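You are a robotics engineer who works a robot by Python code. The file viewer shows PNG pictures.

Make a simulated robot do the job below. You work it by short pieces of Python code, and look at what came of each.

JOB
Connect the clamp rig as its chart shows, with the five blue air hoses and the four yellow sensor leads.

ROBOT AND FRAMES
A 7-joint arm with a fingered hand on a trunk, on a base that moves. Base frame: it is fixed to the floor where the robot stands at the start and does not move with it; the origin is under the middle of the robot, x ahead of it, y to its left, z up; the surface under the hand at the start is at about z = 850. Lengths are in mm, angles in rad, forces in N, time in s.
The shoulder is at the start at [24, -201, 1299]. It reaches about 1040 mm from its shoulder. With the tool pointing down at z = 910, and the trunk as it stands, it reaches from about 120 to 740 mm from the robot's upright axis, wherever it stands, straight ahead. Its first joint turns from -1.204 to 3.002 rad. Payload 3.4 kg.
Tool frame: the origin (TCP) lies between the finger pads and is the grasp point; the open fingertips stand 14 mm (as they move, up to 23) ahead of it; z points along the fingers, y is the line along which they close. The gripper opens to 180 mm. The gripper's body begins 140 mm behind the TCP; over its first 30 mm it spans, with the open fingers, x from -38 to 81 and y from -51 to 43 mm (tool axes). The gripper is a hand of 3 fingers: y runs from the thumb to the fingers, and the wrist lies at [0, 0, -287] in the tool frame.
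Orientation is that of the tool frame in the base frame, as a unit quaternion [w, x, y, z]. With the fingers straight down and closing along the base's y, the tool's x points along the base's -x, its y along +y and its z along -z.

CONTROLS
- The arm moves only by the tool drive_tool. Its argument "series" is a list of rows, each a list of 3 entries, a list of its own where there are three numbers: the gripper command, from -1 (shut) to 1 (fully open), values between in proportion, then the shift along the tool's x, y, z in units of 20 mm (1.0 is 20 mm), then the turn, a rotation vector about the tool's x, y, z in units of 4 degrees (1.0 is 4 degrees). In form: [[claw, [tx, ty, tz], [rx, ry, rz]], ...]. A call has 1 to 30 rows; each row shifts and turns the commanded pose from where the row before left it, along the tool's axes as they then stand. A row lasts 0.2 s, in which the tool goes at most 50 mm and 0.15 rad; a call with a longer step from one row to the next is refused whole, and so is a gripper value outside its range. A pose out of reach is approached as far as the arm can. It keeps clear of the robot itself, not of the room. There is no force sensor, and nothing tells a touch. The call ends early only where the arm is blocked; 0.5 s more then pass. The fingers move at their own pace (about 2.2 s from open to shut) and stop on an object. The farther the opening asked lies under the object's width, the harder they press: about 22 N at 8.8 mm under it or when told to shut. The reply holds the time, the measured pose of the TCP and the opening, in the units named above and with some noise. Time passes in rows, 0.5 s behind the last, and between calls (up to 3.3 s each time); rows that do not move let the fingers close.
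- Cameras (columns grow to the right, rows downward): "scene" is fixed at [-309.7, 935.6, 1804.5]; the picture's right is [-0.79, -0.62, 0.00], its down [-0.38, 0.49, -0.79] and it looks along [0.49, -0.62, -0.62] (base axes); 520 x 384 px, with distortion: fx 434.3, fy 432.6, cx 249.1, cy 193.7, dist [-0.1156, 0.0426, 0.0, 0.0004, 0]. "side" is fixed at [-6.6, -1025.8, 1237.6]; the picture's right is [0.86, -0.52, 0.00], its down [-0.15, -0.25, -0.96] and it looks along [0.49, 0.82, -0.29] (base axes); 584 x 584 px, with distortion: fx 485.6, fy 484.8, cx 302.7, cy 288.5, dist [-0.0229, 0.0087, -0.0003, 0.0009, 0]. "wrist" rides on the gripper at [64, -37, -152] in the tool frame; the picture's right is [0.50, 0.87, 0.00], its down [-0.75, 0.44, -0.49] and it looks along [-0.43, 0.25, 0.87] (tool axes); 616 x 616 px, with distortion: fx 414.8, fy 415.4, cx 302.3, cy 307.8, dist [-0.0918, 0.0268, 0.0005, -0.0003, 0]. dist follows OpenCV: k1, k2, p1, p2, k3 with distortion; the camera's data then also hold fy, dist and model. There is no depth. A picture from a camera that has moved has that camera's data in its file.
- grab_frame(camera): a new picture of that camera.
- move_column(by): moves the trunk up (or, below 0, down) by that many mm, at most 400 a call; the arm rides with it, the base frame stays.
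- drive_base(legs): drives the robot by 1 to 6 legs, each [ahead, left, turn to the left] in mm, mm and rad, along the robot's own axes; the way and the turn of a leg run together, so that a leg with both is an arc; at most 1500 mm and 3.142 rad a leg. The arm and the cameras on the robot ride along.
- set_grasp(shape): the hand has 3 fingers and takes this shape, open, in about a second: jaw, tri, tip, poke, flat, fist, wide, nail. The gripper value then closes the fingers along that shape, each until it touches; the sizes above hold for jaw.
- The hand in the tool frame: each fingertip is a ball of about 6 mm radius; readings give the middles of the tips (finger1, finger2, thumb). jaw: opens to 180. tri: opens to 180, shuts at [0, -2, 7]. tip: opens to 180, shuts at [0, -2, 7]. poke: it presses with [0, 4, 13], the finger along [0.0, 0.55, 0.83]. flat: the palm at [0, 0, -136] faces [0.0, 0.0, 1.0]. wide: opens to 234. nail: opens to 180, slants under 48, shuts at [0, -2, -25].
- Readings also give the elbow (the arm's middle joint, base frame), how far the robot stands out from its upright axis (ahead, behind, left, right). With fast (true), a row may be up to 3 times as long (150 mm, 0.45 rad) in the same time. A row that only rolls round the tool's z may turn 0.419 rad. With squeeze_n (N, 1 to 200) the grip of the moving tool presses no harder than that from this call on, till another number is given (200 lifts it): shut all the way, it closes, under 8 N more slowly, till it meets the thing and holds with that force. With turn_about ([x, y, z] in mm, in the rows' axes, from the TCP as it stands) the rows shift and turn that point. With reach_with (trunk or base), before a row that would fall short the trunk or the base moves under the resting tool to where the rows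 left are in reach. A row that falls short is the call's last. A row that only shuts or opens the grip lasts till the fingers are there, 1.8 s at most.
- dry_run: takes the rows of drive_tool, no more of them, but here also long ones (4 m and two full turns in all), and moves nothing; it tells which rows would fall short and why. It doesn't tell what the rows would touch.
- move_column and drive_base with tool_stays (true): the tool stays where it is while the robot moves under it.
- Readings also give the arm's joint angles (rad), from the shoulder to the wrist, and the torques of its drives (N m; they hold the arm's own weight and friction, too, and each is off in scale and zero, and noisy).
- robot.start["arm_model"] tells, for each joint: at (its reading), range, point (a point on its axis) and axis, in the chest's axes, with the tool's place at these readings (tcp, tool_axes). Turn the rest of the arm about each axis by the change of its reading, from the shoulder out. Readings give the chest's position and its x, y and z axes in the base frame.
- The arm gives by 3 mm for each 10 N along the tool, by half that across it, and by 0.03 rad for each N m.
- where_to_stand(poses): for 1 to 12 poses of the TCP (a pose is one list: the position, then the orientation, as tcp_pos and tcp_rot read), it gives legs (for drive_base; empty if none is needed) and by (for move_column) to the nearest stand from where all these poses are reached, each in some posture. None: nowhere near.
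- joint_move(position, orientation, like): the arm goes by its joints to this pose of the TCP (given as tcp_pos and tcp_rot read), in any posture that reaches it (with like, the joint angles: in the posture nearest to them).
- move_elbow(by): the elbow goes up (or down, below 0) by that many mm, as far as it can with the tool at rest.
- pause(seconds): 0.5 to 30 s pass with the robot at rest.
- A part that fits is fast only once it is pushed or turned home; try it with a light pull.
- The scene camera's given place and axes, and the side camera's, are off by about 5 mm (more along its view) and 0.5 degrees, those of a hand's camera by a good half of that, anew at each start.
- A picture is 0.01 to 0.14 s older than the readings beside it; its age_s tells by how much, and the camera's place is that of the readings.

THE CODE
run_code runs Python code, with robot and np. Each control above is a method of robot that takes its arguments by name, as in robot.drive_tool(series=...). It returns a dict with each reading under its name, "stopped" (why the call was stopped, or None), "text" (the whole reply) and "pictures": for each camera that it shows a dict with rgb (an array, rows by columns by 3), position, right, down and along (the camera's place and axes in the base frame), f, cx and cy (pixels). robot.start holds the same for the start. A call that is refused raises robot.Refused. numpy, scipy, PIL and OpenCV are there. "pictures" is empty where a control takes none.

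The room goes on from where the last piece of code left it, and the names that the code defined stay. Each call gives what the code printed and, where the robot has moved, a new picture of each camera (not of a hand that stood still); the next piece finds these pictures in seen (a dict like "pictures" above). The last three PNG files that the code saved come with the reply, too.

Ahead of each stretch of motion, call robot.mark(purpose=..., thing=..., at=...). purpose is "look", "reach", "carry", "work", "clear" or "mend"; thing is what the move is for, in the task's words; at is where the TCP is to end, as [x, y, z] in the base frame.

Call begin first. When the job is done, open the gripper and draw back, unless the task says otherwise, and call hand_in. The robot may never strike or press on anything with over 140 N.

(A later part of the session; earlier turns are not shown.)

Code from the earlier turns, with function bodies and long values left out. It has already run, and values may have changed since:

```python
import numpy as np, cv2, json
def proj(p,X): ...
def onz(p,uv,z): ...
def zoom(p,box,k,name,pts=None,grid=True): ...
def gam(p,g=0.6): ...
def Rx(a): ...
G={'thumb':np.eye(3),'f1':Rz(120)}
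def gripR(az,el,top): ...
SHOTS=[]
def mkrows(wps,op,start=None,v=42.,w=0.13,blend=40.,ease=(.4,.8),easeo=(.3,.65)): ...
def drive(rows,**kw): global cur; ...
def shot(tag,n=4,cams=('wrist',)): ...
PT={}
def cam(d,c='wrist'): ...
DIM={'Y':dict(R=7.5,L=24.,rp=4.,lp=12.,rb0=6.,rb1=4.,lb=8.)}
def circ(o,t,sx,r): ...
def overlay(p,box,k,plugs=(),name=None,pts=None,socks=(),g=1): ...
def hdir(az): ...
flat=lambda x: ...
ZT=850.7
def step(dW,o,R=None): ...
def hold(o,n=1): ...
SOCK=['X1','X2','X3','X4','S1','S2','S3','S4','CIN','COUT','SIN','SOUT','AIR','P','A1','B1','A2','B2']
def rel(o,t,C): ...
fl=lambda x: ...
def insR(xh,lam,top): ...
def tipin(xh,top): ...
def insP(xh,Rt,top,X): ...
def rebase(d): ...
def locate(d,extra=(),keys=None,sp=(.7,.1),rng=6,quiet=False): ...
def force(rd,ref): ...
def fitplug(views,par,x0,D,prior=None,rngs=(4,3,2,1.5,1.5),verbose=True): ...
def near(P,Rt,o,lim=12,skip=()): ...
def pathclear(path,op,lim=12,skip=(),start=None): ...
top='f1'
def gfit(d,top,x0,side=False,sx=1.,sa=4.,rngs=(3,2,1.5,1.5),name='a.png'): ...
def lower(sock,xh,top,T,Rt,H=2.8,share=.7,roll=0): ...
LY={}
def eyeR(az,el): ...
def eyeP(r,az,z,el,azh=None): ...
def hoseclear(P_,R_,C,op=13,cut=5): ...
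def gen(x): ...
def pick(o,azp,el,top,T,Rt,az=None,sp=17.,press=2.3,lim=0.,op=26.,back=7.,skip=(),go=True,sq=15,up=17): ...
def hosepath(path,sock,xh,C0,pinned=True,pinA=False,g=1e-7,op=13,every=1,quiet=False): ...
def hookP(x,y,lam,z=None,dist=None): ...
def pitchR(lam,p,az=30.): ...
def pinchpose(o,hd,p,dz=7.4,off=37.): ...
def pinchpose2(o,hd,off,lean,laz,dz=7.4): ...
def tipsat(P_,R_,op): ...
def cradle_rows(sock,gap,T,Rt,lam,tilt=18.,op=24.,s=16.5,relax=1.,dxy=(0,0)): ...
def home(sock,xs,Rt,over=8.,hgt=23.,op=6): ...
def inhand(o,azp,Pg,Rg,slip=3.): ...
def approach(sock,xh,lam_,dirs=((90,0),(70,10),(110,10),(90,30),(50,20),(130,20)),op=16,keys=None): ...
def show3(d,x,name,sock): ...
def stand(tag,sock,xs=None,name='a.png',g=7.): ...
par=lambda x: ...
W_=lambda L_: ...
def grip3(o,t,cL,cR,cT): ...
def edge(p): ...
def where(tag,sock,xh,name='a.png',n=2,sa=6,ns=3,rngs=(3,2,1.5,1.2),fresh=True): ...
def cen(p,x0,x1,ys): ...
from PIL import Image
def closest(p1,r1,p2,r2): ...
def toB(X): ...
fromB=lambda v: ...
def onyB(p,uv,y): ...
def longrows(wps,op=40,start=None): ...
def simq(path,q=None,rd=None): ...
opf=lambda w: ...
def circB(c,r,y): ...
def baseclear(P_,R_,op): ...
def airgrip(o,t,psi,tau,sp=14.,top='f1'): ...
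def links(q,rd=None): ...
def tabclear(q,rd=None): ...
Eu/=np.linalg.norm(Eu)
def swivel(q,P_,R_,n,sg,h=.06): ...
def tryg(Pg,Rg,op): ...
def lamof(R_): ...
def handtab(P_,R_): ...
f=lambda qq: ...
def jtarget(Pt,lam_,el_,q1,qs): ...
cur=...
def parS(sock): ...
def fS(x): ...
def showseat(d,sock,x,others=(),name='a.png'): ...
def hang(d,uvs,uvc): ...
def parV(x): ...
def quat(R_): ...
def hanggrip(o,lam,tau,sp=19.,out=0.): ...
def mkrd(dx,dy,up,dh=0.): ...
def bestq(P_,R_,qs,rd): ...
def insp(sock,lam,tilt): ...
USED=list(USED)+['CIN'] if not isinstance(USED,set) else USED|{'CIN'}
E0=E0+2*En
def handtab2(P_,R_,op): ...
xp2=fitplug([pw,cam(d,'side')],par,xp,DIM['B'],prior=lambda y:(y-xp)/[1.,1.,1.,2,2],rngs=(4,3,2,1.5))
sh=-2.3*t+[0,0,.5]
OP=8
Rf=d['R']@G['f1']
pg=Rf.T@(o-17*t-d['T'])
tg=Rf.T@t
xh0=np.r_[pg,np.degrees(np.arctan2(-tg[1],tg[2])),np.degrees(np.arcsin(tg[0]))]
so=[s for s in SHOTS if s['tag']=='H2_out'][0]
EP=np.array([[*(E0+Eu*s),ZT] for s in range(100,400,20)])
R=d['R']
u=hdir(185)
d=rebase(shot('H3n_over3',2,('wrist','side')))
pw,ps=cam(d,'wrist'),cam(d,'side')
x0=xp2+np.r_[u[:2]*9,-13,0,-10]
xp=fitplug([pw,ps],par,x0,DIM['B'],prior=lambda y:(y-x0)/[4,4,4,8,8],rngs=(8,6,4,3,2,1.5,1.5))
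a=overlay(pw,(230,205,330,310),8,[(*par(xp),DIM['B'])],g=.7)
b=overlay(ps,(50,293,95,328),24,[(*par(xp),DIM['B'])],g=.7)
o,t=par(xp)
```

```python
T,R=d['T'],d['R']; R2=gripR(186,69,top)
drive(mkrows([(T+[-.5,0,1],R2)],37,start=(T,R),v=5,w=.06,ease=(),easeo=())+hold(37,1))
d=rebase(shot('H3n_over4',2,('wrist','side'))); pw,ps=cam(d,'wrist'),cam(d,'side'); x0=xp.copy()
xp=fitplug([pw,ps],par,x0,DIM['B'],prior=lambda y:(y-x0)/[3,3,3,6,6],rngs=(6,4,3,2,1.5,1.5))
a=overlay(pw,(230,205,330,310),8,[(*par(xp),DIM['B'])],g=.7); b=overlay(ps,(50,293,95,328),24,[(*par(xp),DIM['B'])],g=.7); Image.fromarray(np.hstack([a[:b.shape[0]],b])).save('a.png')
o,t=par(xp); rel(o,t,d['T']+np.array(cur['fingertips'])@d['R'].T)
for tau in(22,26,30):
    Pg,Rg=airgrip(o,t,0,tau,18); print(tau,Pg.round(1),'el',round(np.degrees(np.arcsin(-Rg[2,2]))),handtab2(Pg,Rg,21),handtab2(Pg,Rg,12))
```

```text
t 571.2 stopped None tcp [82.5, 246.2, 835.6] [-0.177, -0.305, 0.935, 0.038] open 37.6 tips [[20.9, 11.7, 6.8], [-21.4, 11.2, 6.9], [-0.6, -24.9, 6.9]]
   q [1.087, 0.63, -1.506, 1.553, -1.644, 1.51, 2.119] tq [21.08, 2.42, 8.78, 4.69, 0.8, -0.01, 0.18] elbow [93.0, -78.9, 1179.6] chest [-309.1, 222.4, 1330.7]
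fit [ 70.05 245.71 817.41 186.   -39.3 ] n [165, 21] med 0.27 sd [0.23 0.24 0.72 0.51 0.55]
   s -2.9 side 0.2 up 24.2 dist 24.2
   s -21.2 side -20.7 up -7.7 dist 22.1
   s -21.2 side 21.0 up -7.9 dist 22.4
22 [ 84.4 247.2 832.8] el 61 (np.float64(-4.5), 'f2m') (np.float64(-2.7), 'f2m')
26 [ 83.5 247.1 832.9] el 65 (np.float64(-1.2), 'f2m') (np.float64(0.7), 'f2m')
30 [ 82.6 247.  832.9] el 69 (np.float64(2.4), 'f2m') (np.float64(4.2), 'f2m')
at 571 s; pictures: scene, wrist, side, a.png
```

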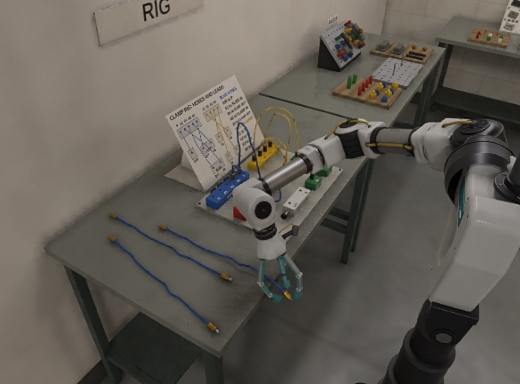

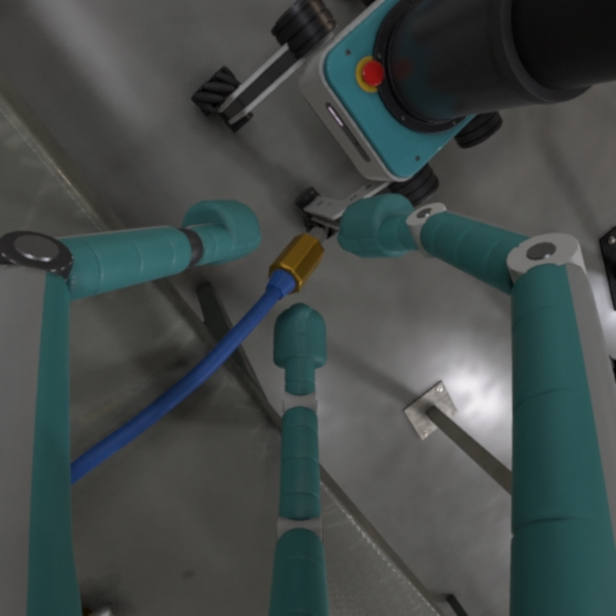

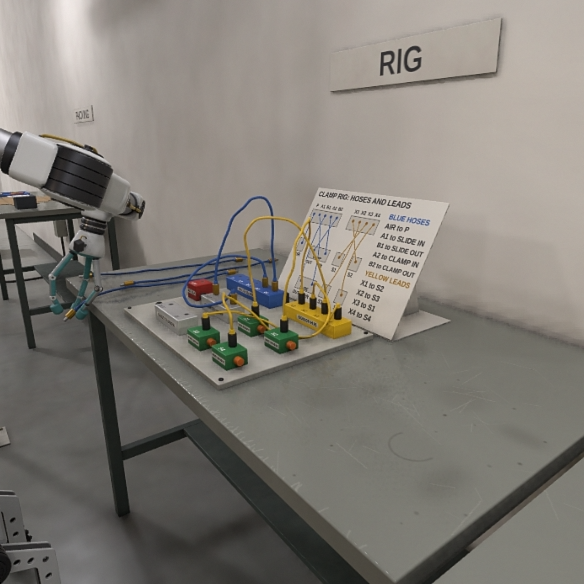

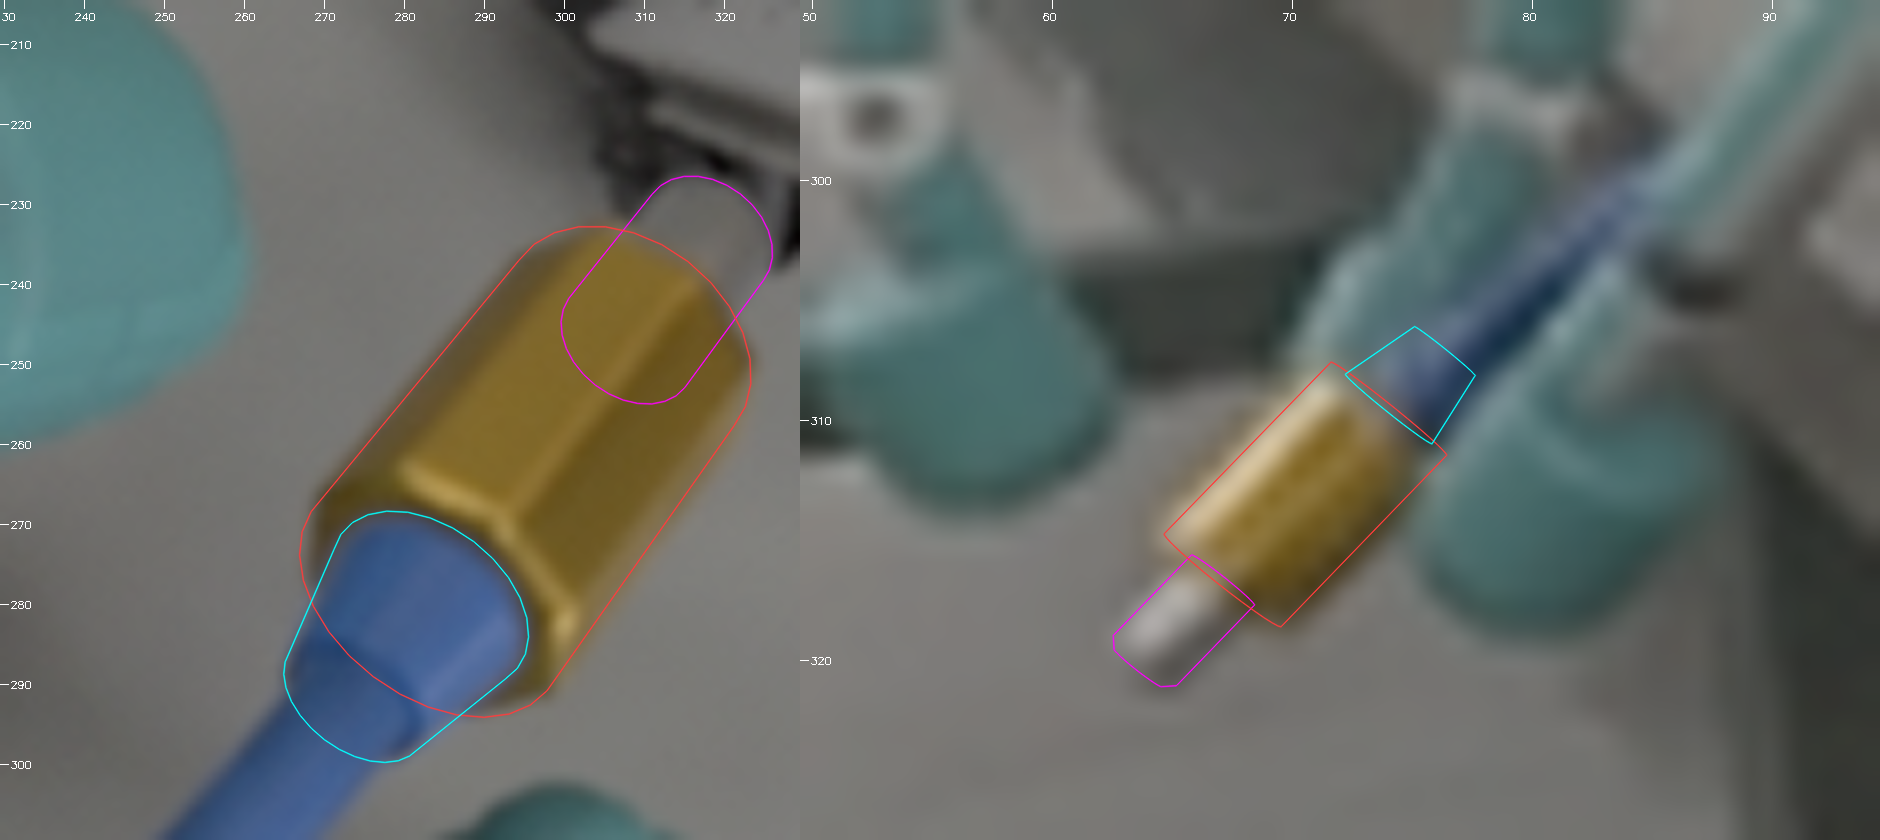

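```python
Pg,Rg=airgrip(o,t,0,28,18.5); Pg=Pg+[0,0,.4]; T,R=d['T'],d['R']
rows=mkrows([(Pg,Rg)],25,start=(T,R),v=2.5,w=.03,ease=(),easeo=()); print(len(rows))
drive(rows+[step([0,0,0],25,Rg),step([0,0,0],20.5,Rg),step([0,0,0],20.5,Rg)]+hold(8,2),squeeze_n=15); OP=8
d=rebase(shot('H3n_grip2',2,('wrist','side','scene')))
Rf=d['R']@G['f1']; pg=Rf.T@(o-17*t-d['T']); tg=Rf.T@t; xh0=np.r_[pg,np.degrees(np.arctan2(-tg[1],tg[2])),np.degrees(np.arcsin(tg[0]))]; print(xh0)
xh=gfit(d,'f1',[-1,2,xh0[2],20,0],sa=10,rngs=(4,3,2,1.5,1.5))
```

```text
2
t 573.2 stopped None tcp [82.8, 245.9, 831.9] [-0.193, -0.303, 0.932, 0.04] open 17.4 tips [[8.9, 4.7, 5.9], [-9.4, 6.3, 6.8], [0.2, -12.0, 5.0]]
   q [1.084, 0.614, -1.506, 1.51, -1.621, 1.524, 2.091] tq [20.4, 2.38, 9.02, 4.5, 1.0, 0.11, 0.1] elbow [94.1, -75.5, 1175.5] chest [-309.1, 222.5, 1330.7]
[-0.19  2.02  3.66 27.98  0.04]
fit [-0.71  1.17  3.89 22.84 -4.5 ] n [94] med 0.24 sd [0.28 0.2  0.79 0.84 0.49]
   s -10.8 side -0.6 up 9.6 dist 9.6
   s -16.7 side -11.0 up -4.4 dist 11.9
   s -17.0 side 9.7 up -4.9 dist 10.9
tip [ -2.98 -10.05  30.53]
at 573 s; pictures: scene, wrist, side, a.png
```

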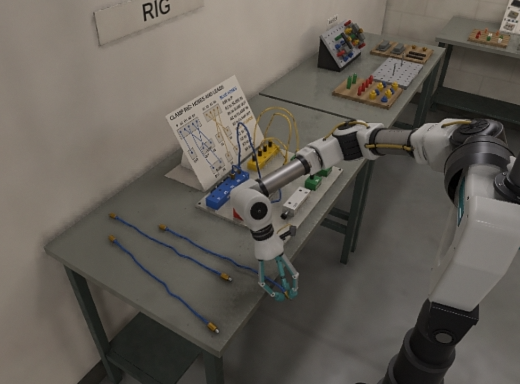

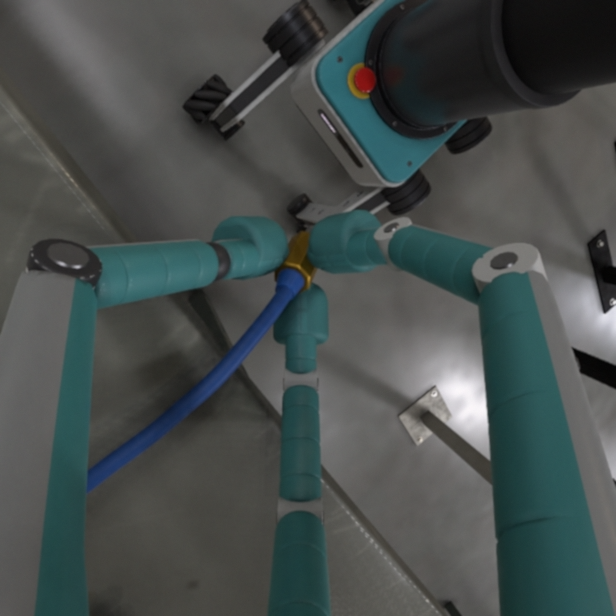

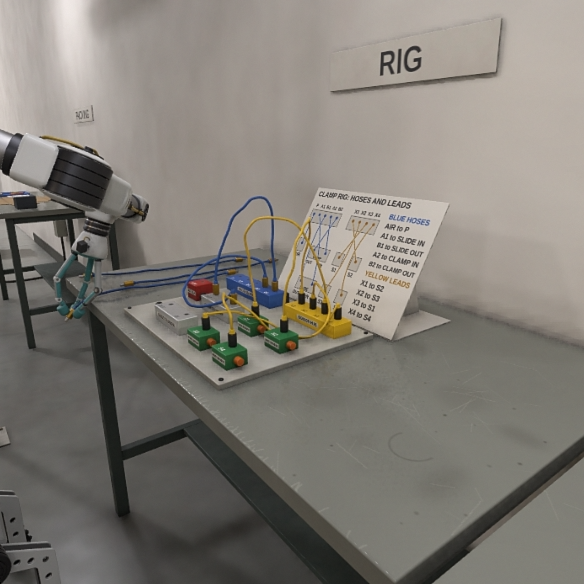

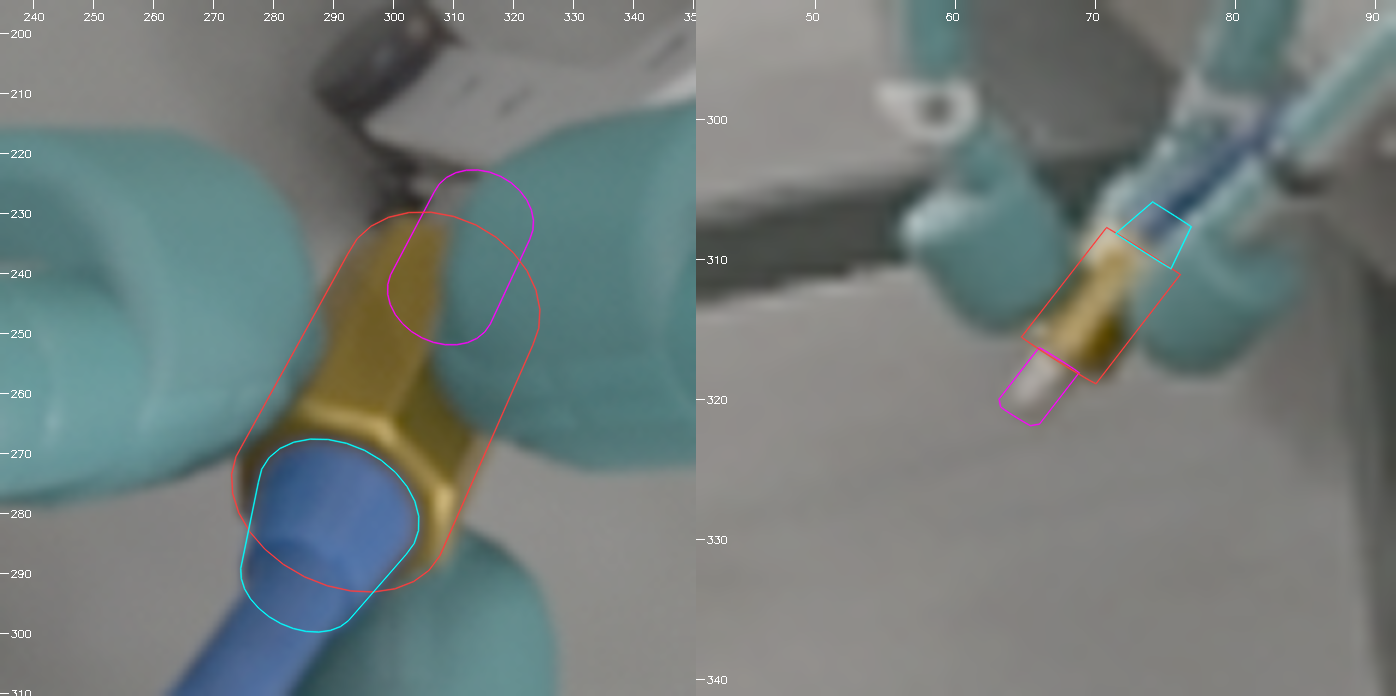

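```python
xq=xh.copy(); xq[3]=18
for lam in range(195,270,15):
    Ri=insR(xq,lam,top); Pd=insP(xq,Ri,top,PT['SIN']-[0,0,12]); q_,m,j,e=bestq(Pd,Ri,[1.2,1.3,-1.4,1.8,-1.8,1.3,1.],cur); print(lam,near(Pd,Ri,14,35,skip=('sl',)),m,j)
T,R=d['T'],d['R']; Ri=insR(xq,232,top); Ph=insP(xq,Ri,top,PT['SIN']+[0,0,24])
W=[(T+[-14,-1,22],R),((25,215,905),gripR(192,76,top)),((120,60,975),gripR(212,92,top)),(Ph+[-25,12,32],Ri),(Ph,Ri)]
rows=mkrows(W,OP,start=(T,R),v=[18,30,36,36,16],w=.12,blend=[12,45,80,25],ease=(.4,.8),easeo=(.3,.7)); cl=pathclear(mkrows.path,14,22,skip=('table',)); print(len(rows),cl,min(handtab2(*a,12)[0] for a in mkrows.path))
res=simq(mkrows.path); print(max(a[1] for a in res),min(tabclear(a[0]) for a in res),res[-1][0].round(2))
```

```text
195 {} 0.81 4
210 {} 0.88 4
225 {} 0.96 4
240 {'S3': (34.9, 'f1m')} 0.96 6
255 {'plugS3': (30.8, 'f1m'), 'S3': (31.5, 'f1m'), '~Y2': (33.6, 'f1m')} 0.84 6
19 {} 9.1
0.0005720328969039107 (160, 13) [ 1.17  1.53 -1.47  1.54 -1.3   1.06  0.32]
at 573 s; pictures: none, as the robot has not moved
```

```python
dr=robot.dry_run(series=rows+[step([0,0,-45],OP,Ri)])['text']; print(dr)
if 'every row is in reach' in dr:
    robot.mark(purpose="carry",thing="blue air hose plug to SLIDE IN",at=Ph.tolist())
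    drive(rows+hold(OP,1))
    d,T,Rt,x,e=where('SIN_hover','SIN',xq,n=2,ns=2,sa=8,rngs=(4,3,2,1.5,1.2)); print('error',e)
```

```text
every row is in reach
fingertips at the last pose, as now bent (base frame): [[261.0, -111.0, 901.0], [263.0, -93.0, 906.0], [279.0, -106.0, 906.0]]
t 577.4 stopped None tcp [265.5, -104.3, 954.8] [0.145, -0.643, 0.749, 0.066] open 15.8 tips [[7.7, 5.0, 6.0], [-11.3, 5.0, 7.7], [0.4, -12.2, 6.0]]
   q [1.115, 1.524, -1.391, 1.576, -1.34, 1.075, 0.377] tq [10.18, 9.1, 9.78, 1.24, 0.84, -0.43, 0.08] elbow [-95.8, -320.5, 1316.8] chest [-310.0, 218.2, 1331.8]
locate [] shift [ 0. -0.  0.] turn [0. 0. 0.] res 
fit [ 0.13  1.92  4.22 17.36 -0.66] n [92, 12, 1] med 0.14 sd [0.26 0.18 0.71 0.78 0.43]
   s -12.0 side 0.2 up 10.1 dist 10.1
   s -15.4 side -10.2 up -5.6 dist 11.6
   s -16.3 side 10.6 up -4.8 dist 11.7
tip - SIN [-0.76  3.26 25.78] axis [-2.5   2.62]
by the old fit [ 0.74  0.64 25.75]
error [-0.76  3.26 25.78]
at 580 s; pictures: scene, wrist, side, a.png
```

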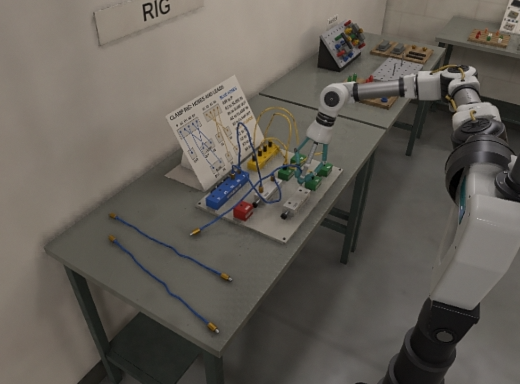

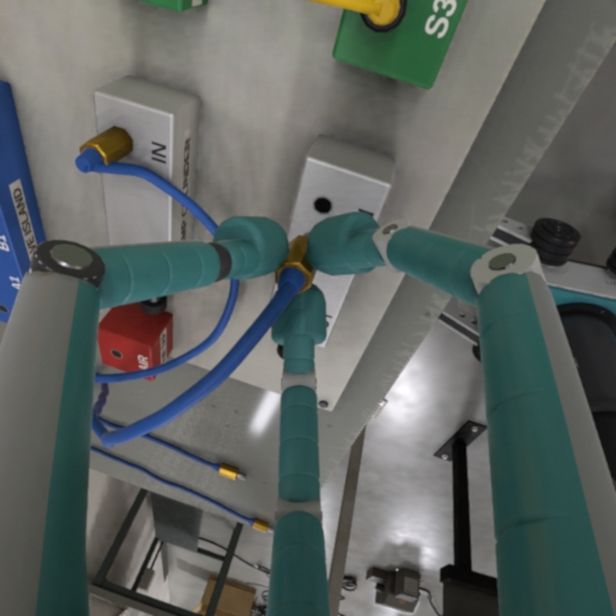

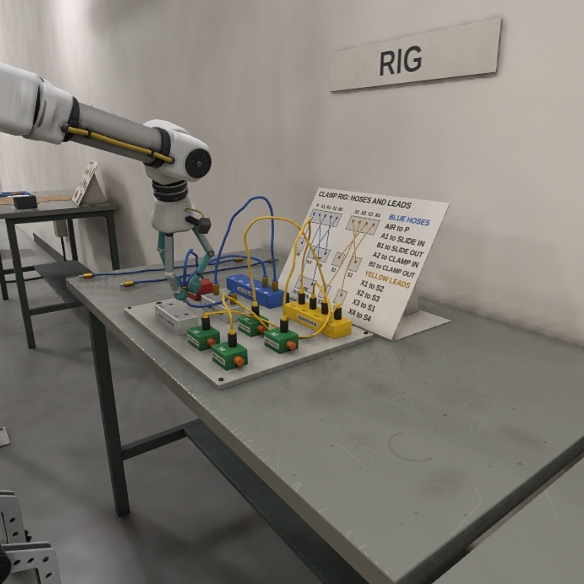

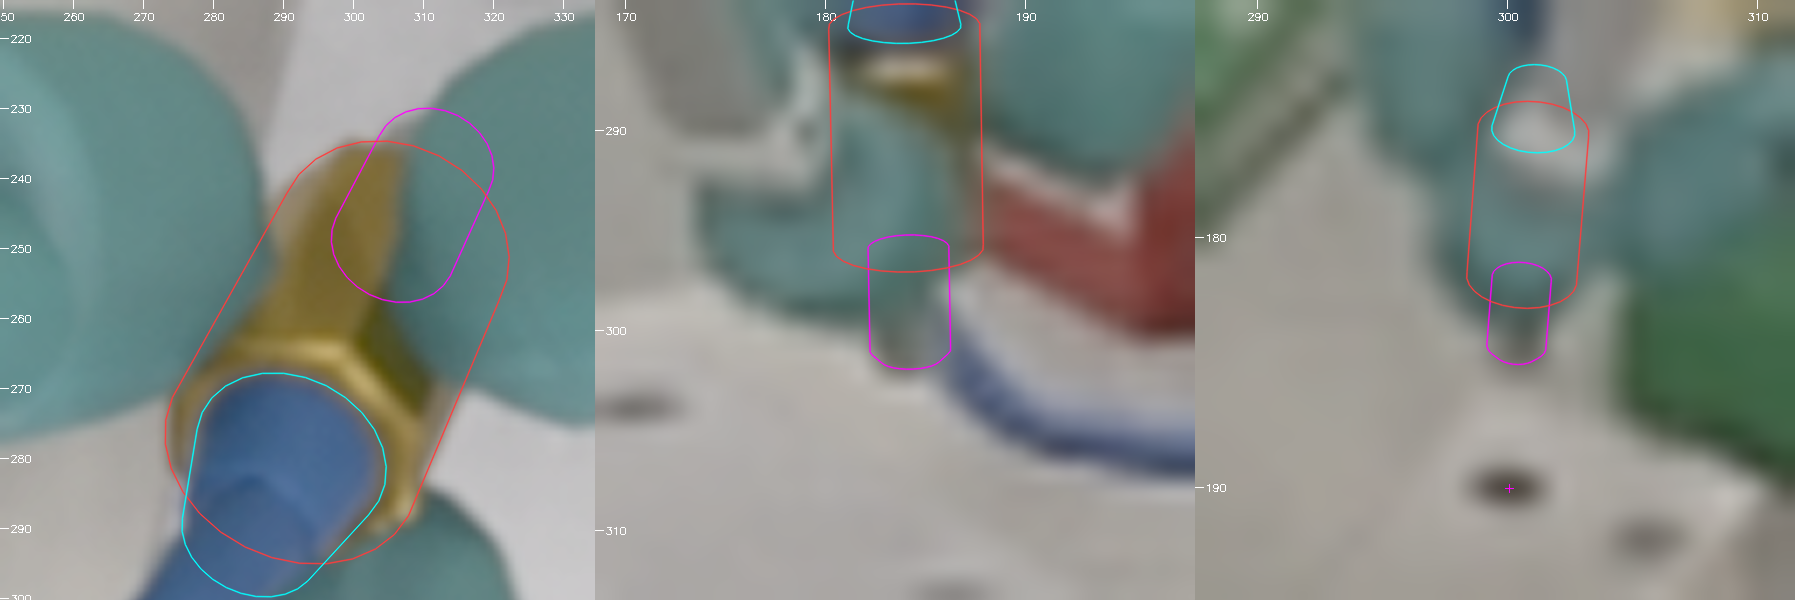

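```python
xh=x; T,Rt,pc=locate(d,keys=['SIN']); print(T+Rt@tipin(xh,top)-PT['SIN'])
robot.mark(purpose="work",thing="blue air hose plug into SLIDE IN",at=(Ph-[0,0,36]).tolist())
lower('SIN',xh,top,T,Rt,H=2.4,share=.85)
d,T,Rt,x,e=where('SIN_low','SIN',xh,n=2,ns=2,sa=4,rngs=(2.5,2,1.5,1.2)); print('error',e)
```

```text
locate ['SIN'] shift [-0.34 -0.51 -0.31] turn [0.03 0.03 0.01] res [[0.0, -0.0]]
[-1.11  2.73 25.47]
at depth {'sl': (2.0, 'f1d')}
t 582.3 stopped None tcp [265.8, -107.7, 931.4] [0.147, -0.646, 0.748, 0.04] open 15.8 tips [[8.8, 5.7, 6.0], [-10.3, 5.8, 6.0], [0.4, -12.2, 6.0]]
   q [1.086, 1.522, -1.408, 1.599, -1.4, 1.002, 0.403] tq [10.7, 9.83, 9.99, 1.47, 0.85, -0.28, 0.12] elbow [-97.3, -318.6, 1311.1] chest [-310.1, 218.2, 1331.8]
locate [] shift [ 0. -0.  0.] turn [0. 0. 0.] res 
fit [-0.19  0.96  4.63 12.66  2.16] n [89, 15, 0] med 0.20 sd [0.26 0.18 0.71 0.82 0.42]
   s -13.1 side -0.1 up 10.9 dist 10.9
   s -16.4 side -10.6 up -4.8 dist 11.6
   s -17.1 side 10.3 up -5.4 dist 11.7
tip - SIN [0.39 1.86 2.07] axis [0.24 5.95]
by the old fit [ 0.28 -0.07  2.6 ]
error [0.39 1.86 2.07]
at 583 s; pictures: scene, wrist, side, a.png
```

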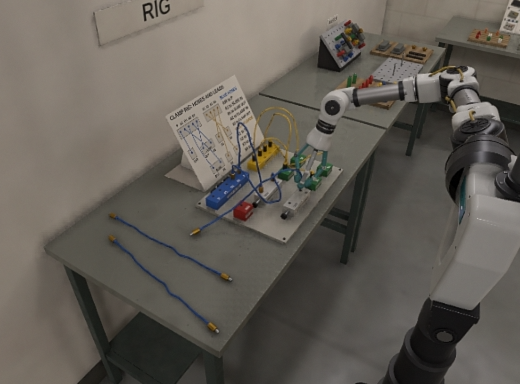

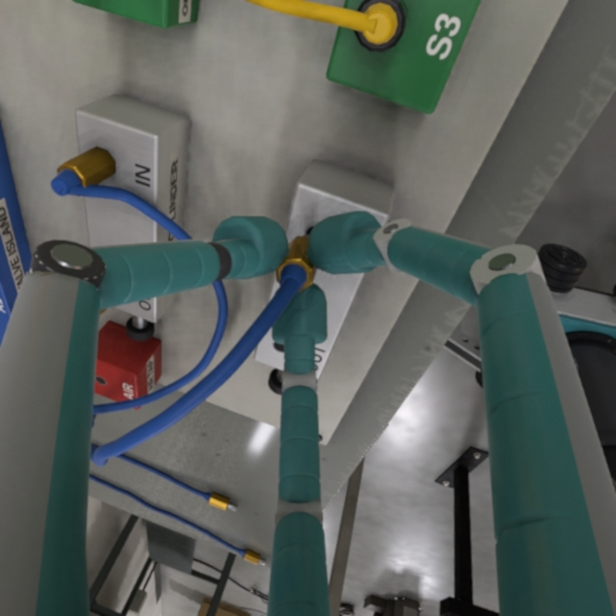

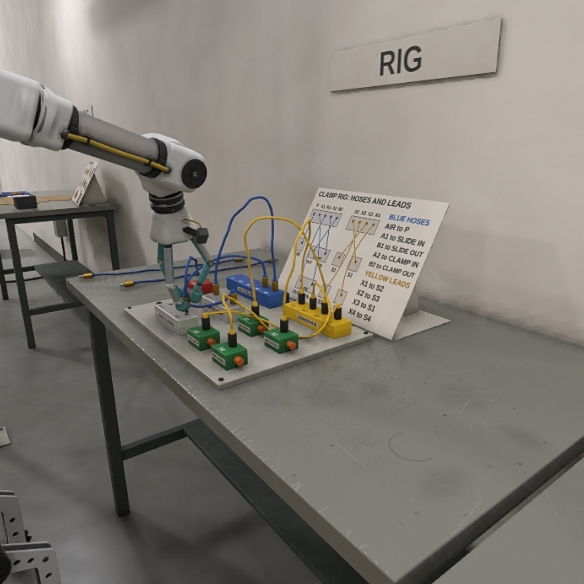

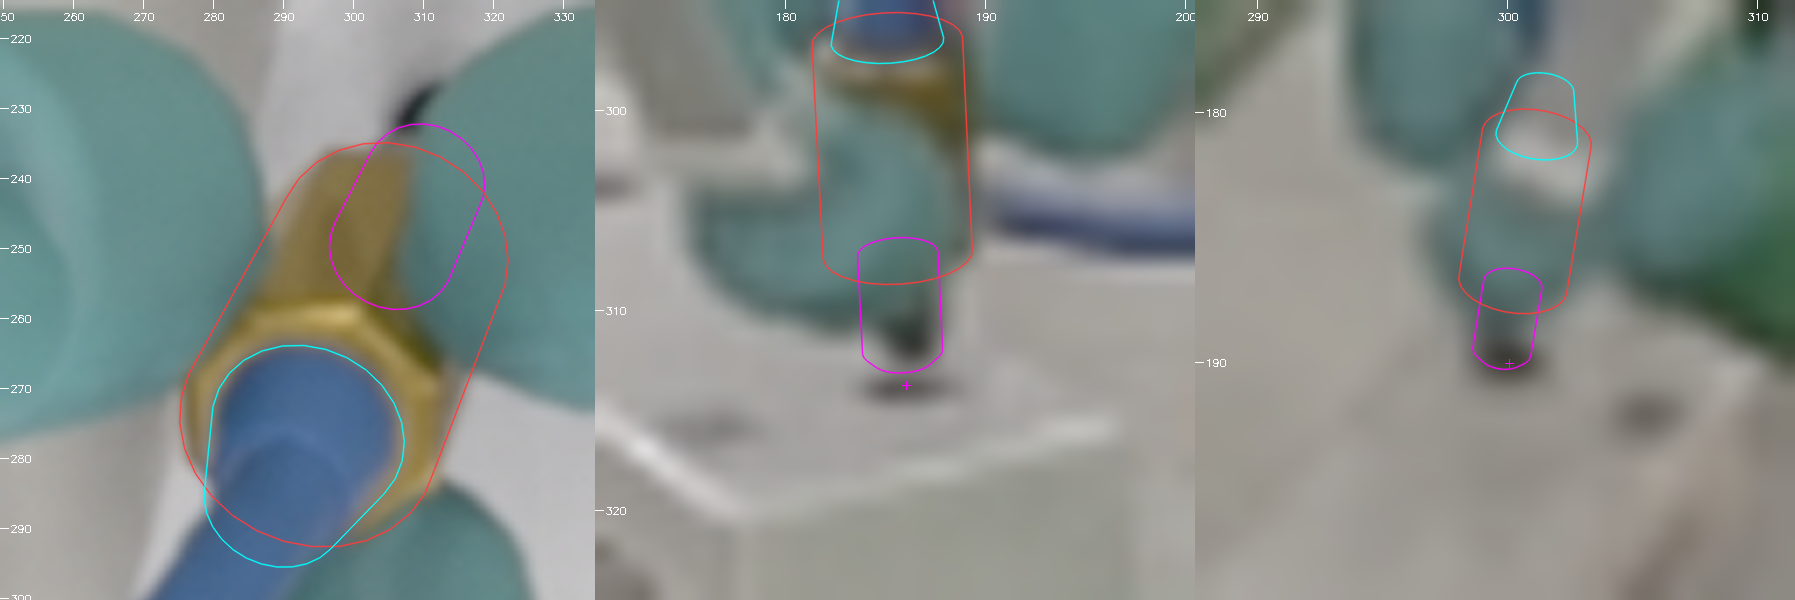

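```python
xh=x
lower('SIN',xh,top,T,Rt,H=1.4,share=1.)
d,T,Rt,x,e=where('SIN_low2','SIN',xh,n=2,ns=2,sa=4,rngs=(2.5,2,1.5,1.2)); print('error',e)
im=zoom(gam(d['pc'],.7),(285,212,330,252),16,None,proj(d['pc'],circ(PT['SIN'],np.array([0,0,1.]),0,4.3))); Image.fromarray(im).save('b.png')
```

```text
at depth {'sl': (3.7, 'f1d')}
t 584.7 stopped None tcp [265.6, -105.0, 932.1] [0.113, -0.653, 0.749, 0.004] open 15.7 tips [[8.8, 5.7, 6.0], [-10.1, 5.2, 5.4], [0.4, -12.2, 6.0]]
   q [1.117, 1.489, -1.389, 1.639, -1.553, 1.084, 0.532] tq [11.83, 8.68, 10.0, 1.45, 0.78, -0.21, 0.06] elbow [-85.2, -315.2, 1308.5] chest [-310.0, 218.4, 1331.8]
locate ['SOUT'] shift [ 0.13 -0.31 -0.27] turn [0.03 0.   0.  ] res [[0.0, -0.0]]
fit [-0.2   0.98  5.13 11.45  2.65] n [90, 10, 0] med 0.15 sd [0.25 0.18 0.68 0.83 0.43]
   s -13.8 side 0.1 up 11.1 dist 11.1
   s -17.3 side -10.1 up -4.5 dist 11.0
   s -17.6 side 10.2 up -5.5 dist 11.6
tip - SIN [0.13 0.79 1.44] axis [0.3  1.38]
by the old fit [-0.15  0.07  1.93]
error [0.13 0.79 1.44]
at 585 s; pictures: scene, wrist, side, a.png, b.png
```

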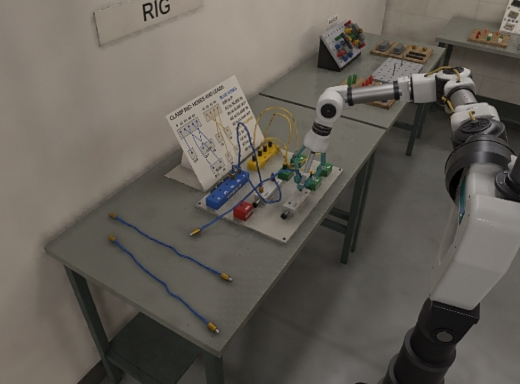

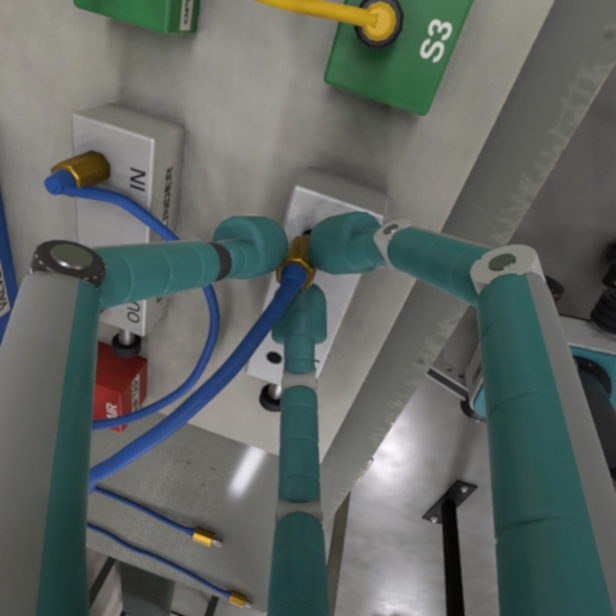

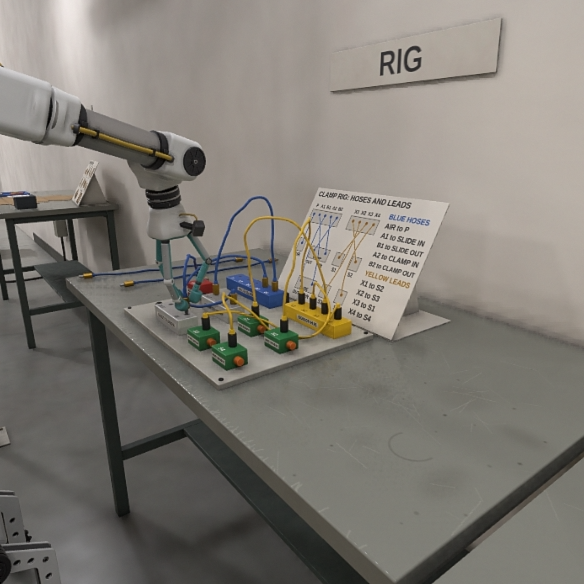

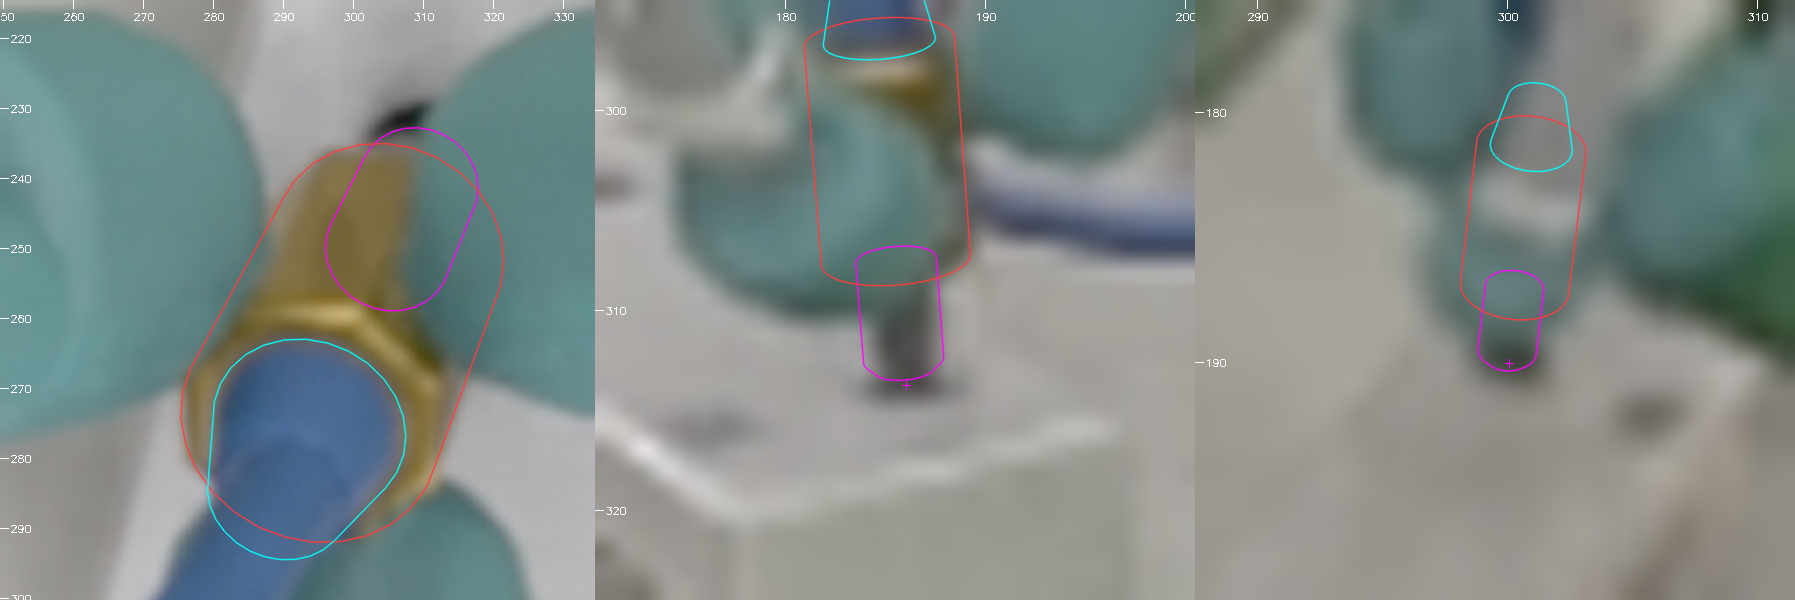

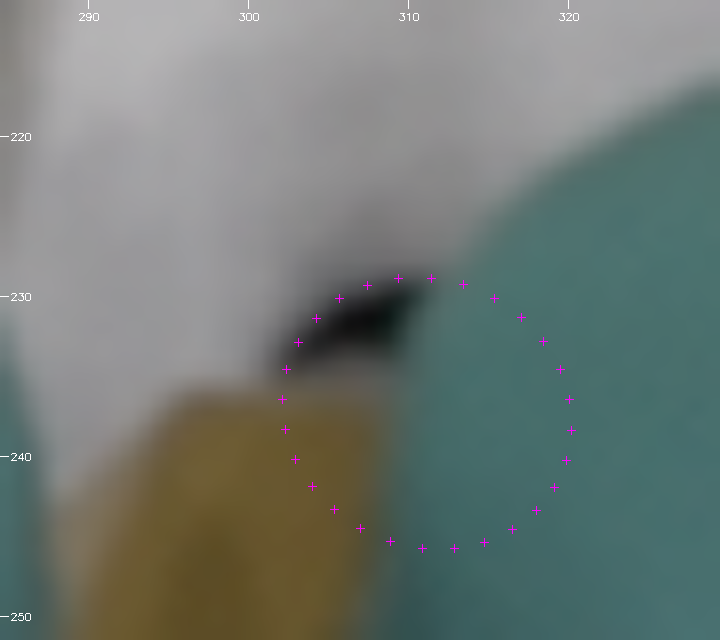

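```python
def pushhome(sock,e,Rt,lam,comp=1.,over=6.5,keys=None,others=()):
    ref=dict(cur); c_=hdir(lam+180)*comp; a=e[2]+4.3
    drive([step([-e[0],-e[1],-a*.1],OP,Rt)]+[step([0,0,-a*.3],OP,Rt)]*3,squeeze_n=22); F=force(cur,ref); print('F',F)
    if F[2]<7:
        tot=7.7+over; drive([step(c_*cw+[0,0,-tot*w],OP,Rt) for w,cw in zip((.14,.2,.24,.24,.18),(0,.3,.35,.35,0))]); F=force(cur,ref); print('F',F)
    d=rebase(shot(sock+'_home',4,('wrist','side'))); T,Rt,pc=locate(d,keys=keys if keys is not None else [k for k in SOCK if k!=sock]); print(T+np.array(cur['fingertips'])@Rt.T-PT[sock]); showseat(d,sock,[0]*5,others); return d,T,Rt,ref
xh=x; d,T,Rt,ref=pushhome('SIN',e,Rt,232,comp=.6)
```

```text
t 586.2 stopped None tcp [265.6, -106.2, 926.5] [0.112, -0.653, 0.749, 0.004] open 16.2 tips [[8.8, 5.7, 6.0], [-10.5, 6.3, 6.1], [-0.2, -10.8, 5.9]]
   q [1.108, 1.485, -1.393, 1.634, -1.555, 1.075, 0.531] tq [9.86, 7.89, 9.22, 2.5, 0.65, -0.62, 0.14] elbow [-81.8, -313.4, 1306.7] chest [-309.9, 218.6, 1332.4]
F [-1.51 -1.86  4.41]
t 587.8 stopped None tcp [266.0, -106.3, 916.8] [0.113, -0.653, 0.748, 0.004] open 16.9 tips [[8.5, 5.2, 5.0], [-9.8, 3.9, 4.9], [-0.2, -10.8, 5.9]]
   q [1.091, 1.473, -1.4, 1.614, -1.553, 1.049, 0.52] tq [7.17, 7.26, 6.1, 1.2, 0.0, -0.45, 0.14] elbow [-77.3, -313.9, 1302.3] chest [-311.8, 219.9, 1332.3]
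F [-2.65 -1.35 11.53]
locate ['SOUT'] shift [ 0.15 -0.35 -0.33] turn [0.03 0.   0.  ] res [[0.0, -0.0]]
[[-6.63 -8.79 13.06]
 [-3.14  8.88 16.54]
 [10.24 -2.52 15.97]]
at 588 s; pictures: scene, wrist, side, a.png
```

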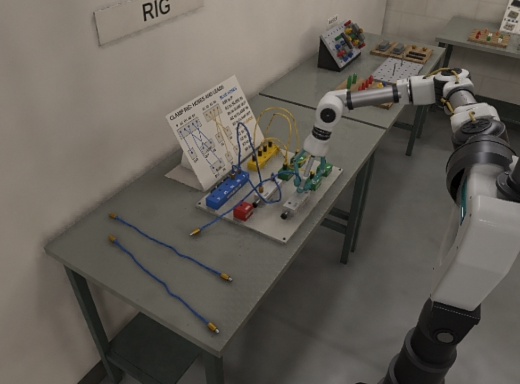

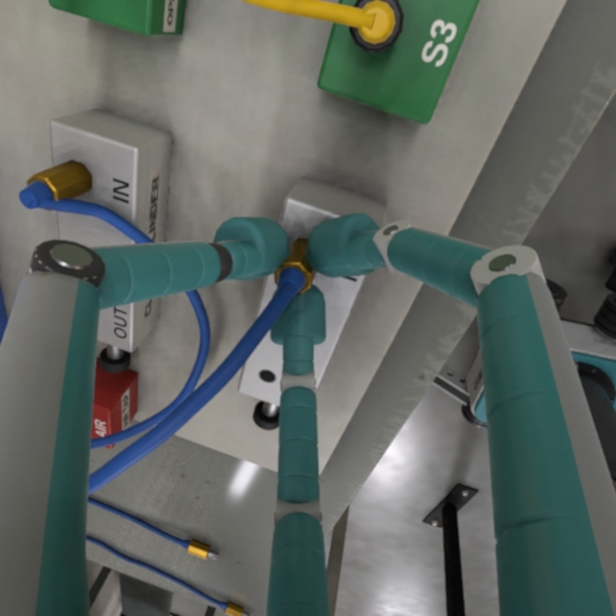

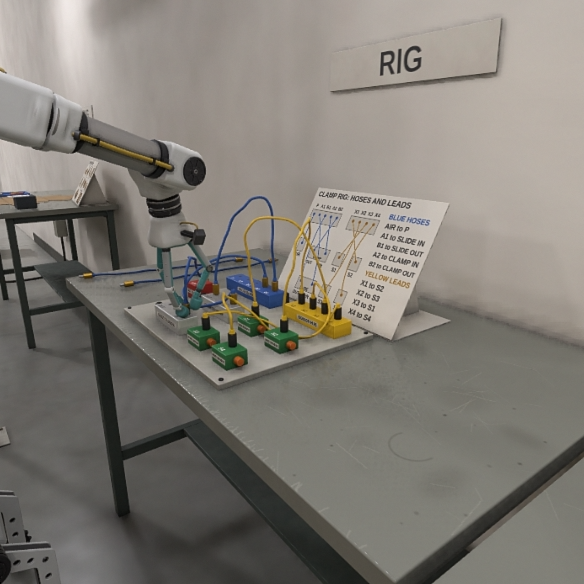

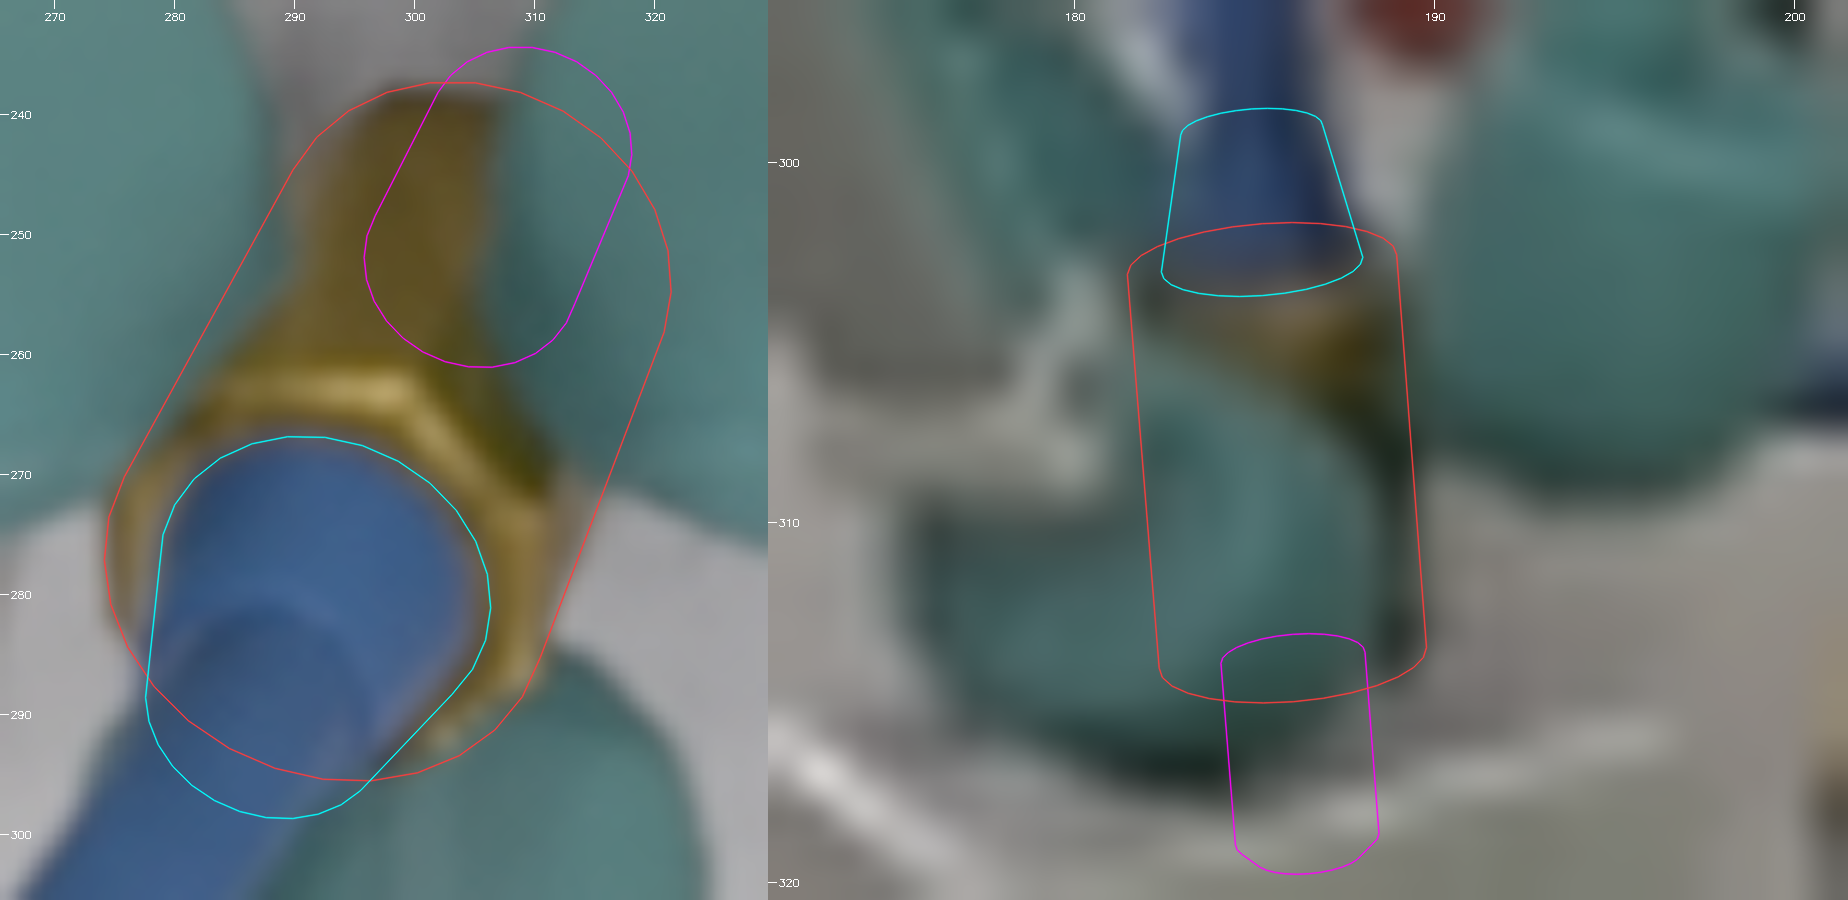

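```python
USED=list(USED)+['SIN'] if not isinstance(USED,set) else USED|{'SIN'}
dS=shot('H3f_far',5,('side','scene')); ps,pc_=cam(dS,'side'),cam(dS,'scene')
Image.fromarray(np.hstack([zoom(gam(pc_,.65),(180,150,310,250),8,None),zoom(gam(ps,.8),(165,235,275,335),8,None)])).save('a.png')
g=onz(pc_,[(191.5,235),(198,230.5)],858); az_=np.degrees(np.arctan2(*(g[0]-g[1])[[1,0]])); print(g,az_)
xf=fitplug([pc_],lambda x:flat([x[0],x[1],858.2,x[2]]),[g[0][0],g[0][1],az_],DIM['B'],rngs=(2,1.5,1.5)); LY.pop('H3n'); LY['H3f']=xf
overlay(pc_,(180,218,215,245),24,[(*fl(xf),DIM['B'])],'b.png',g=.65)
```

```text
[[433.3  261.39 858.  ]
 [431.57 233.37 858.  ]] 86.46488851438949
fit [429.72 253.54 112.51] n [13] med 0.13 sd [ 3.74  2.8  12.24]
at 588 s; pictures: a.png, b.png
```

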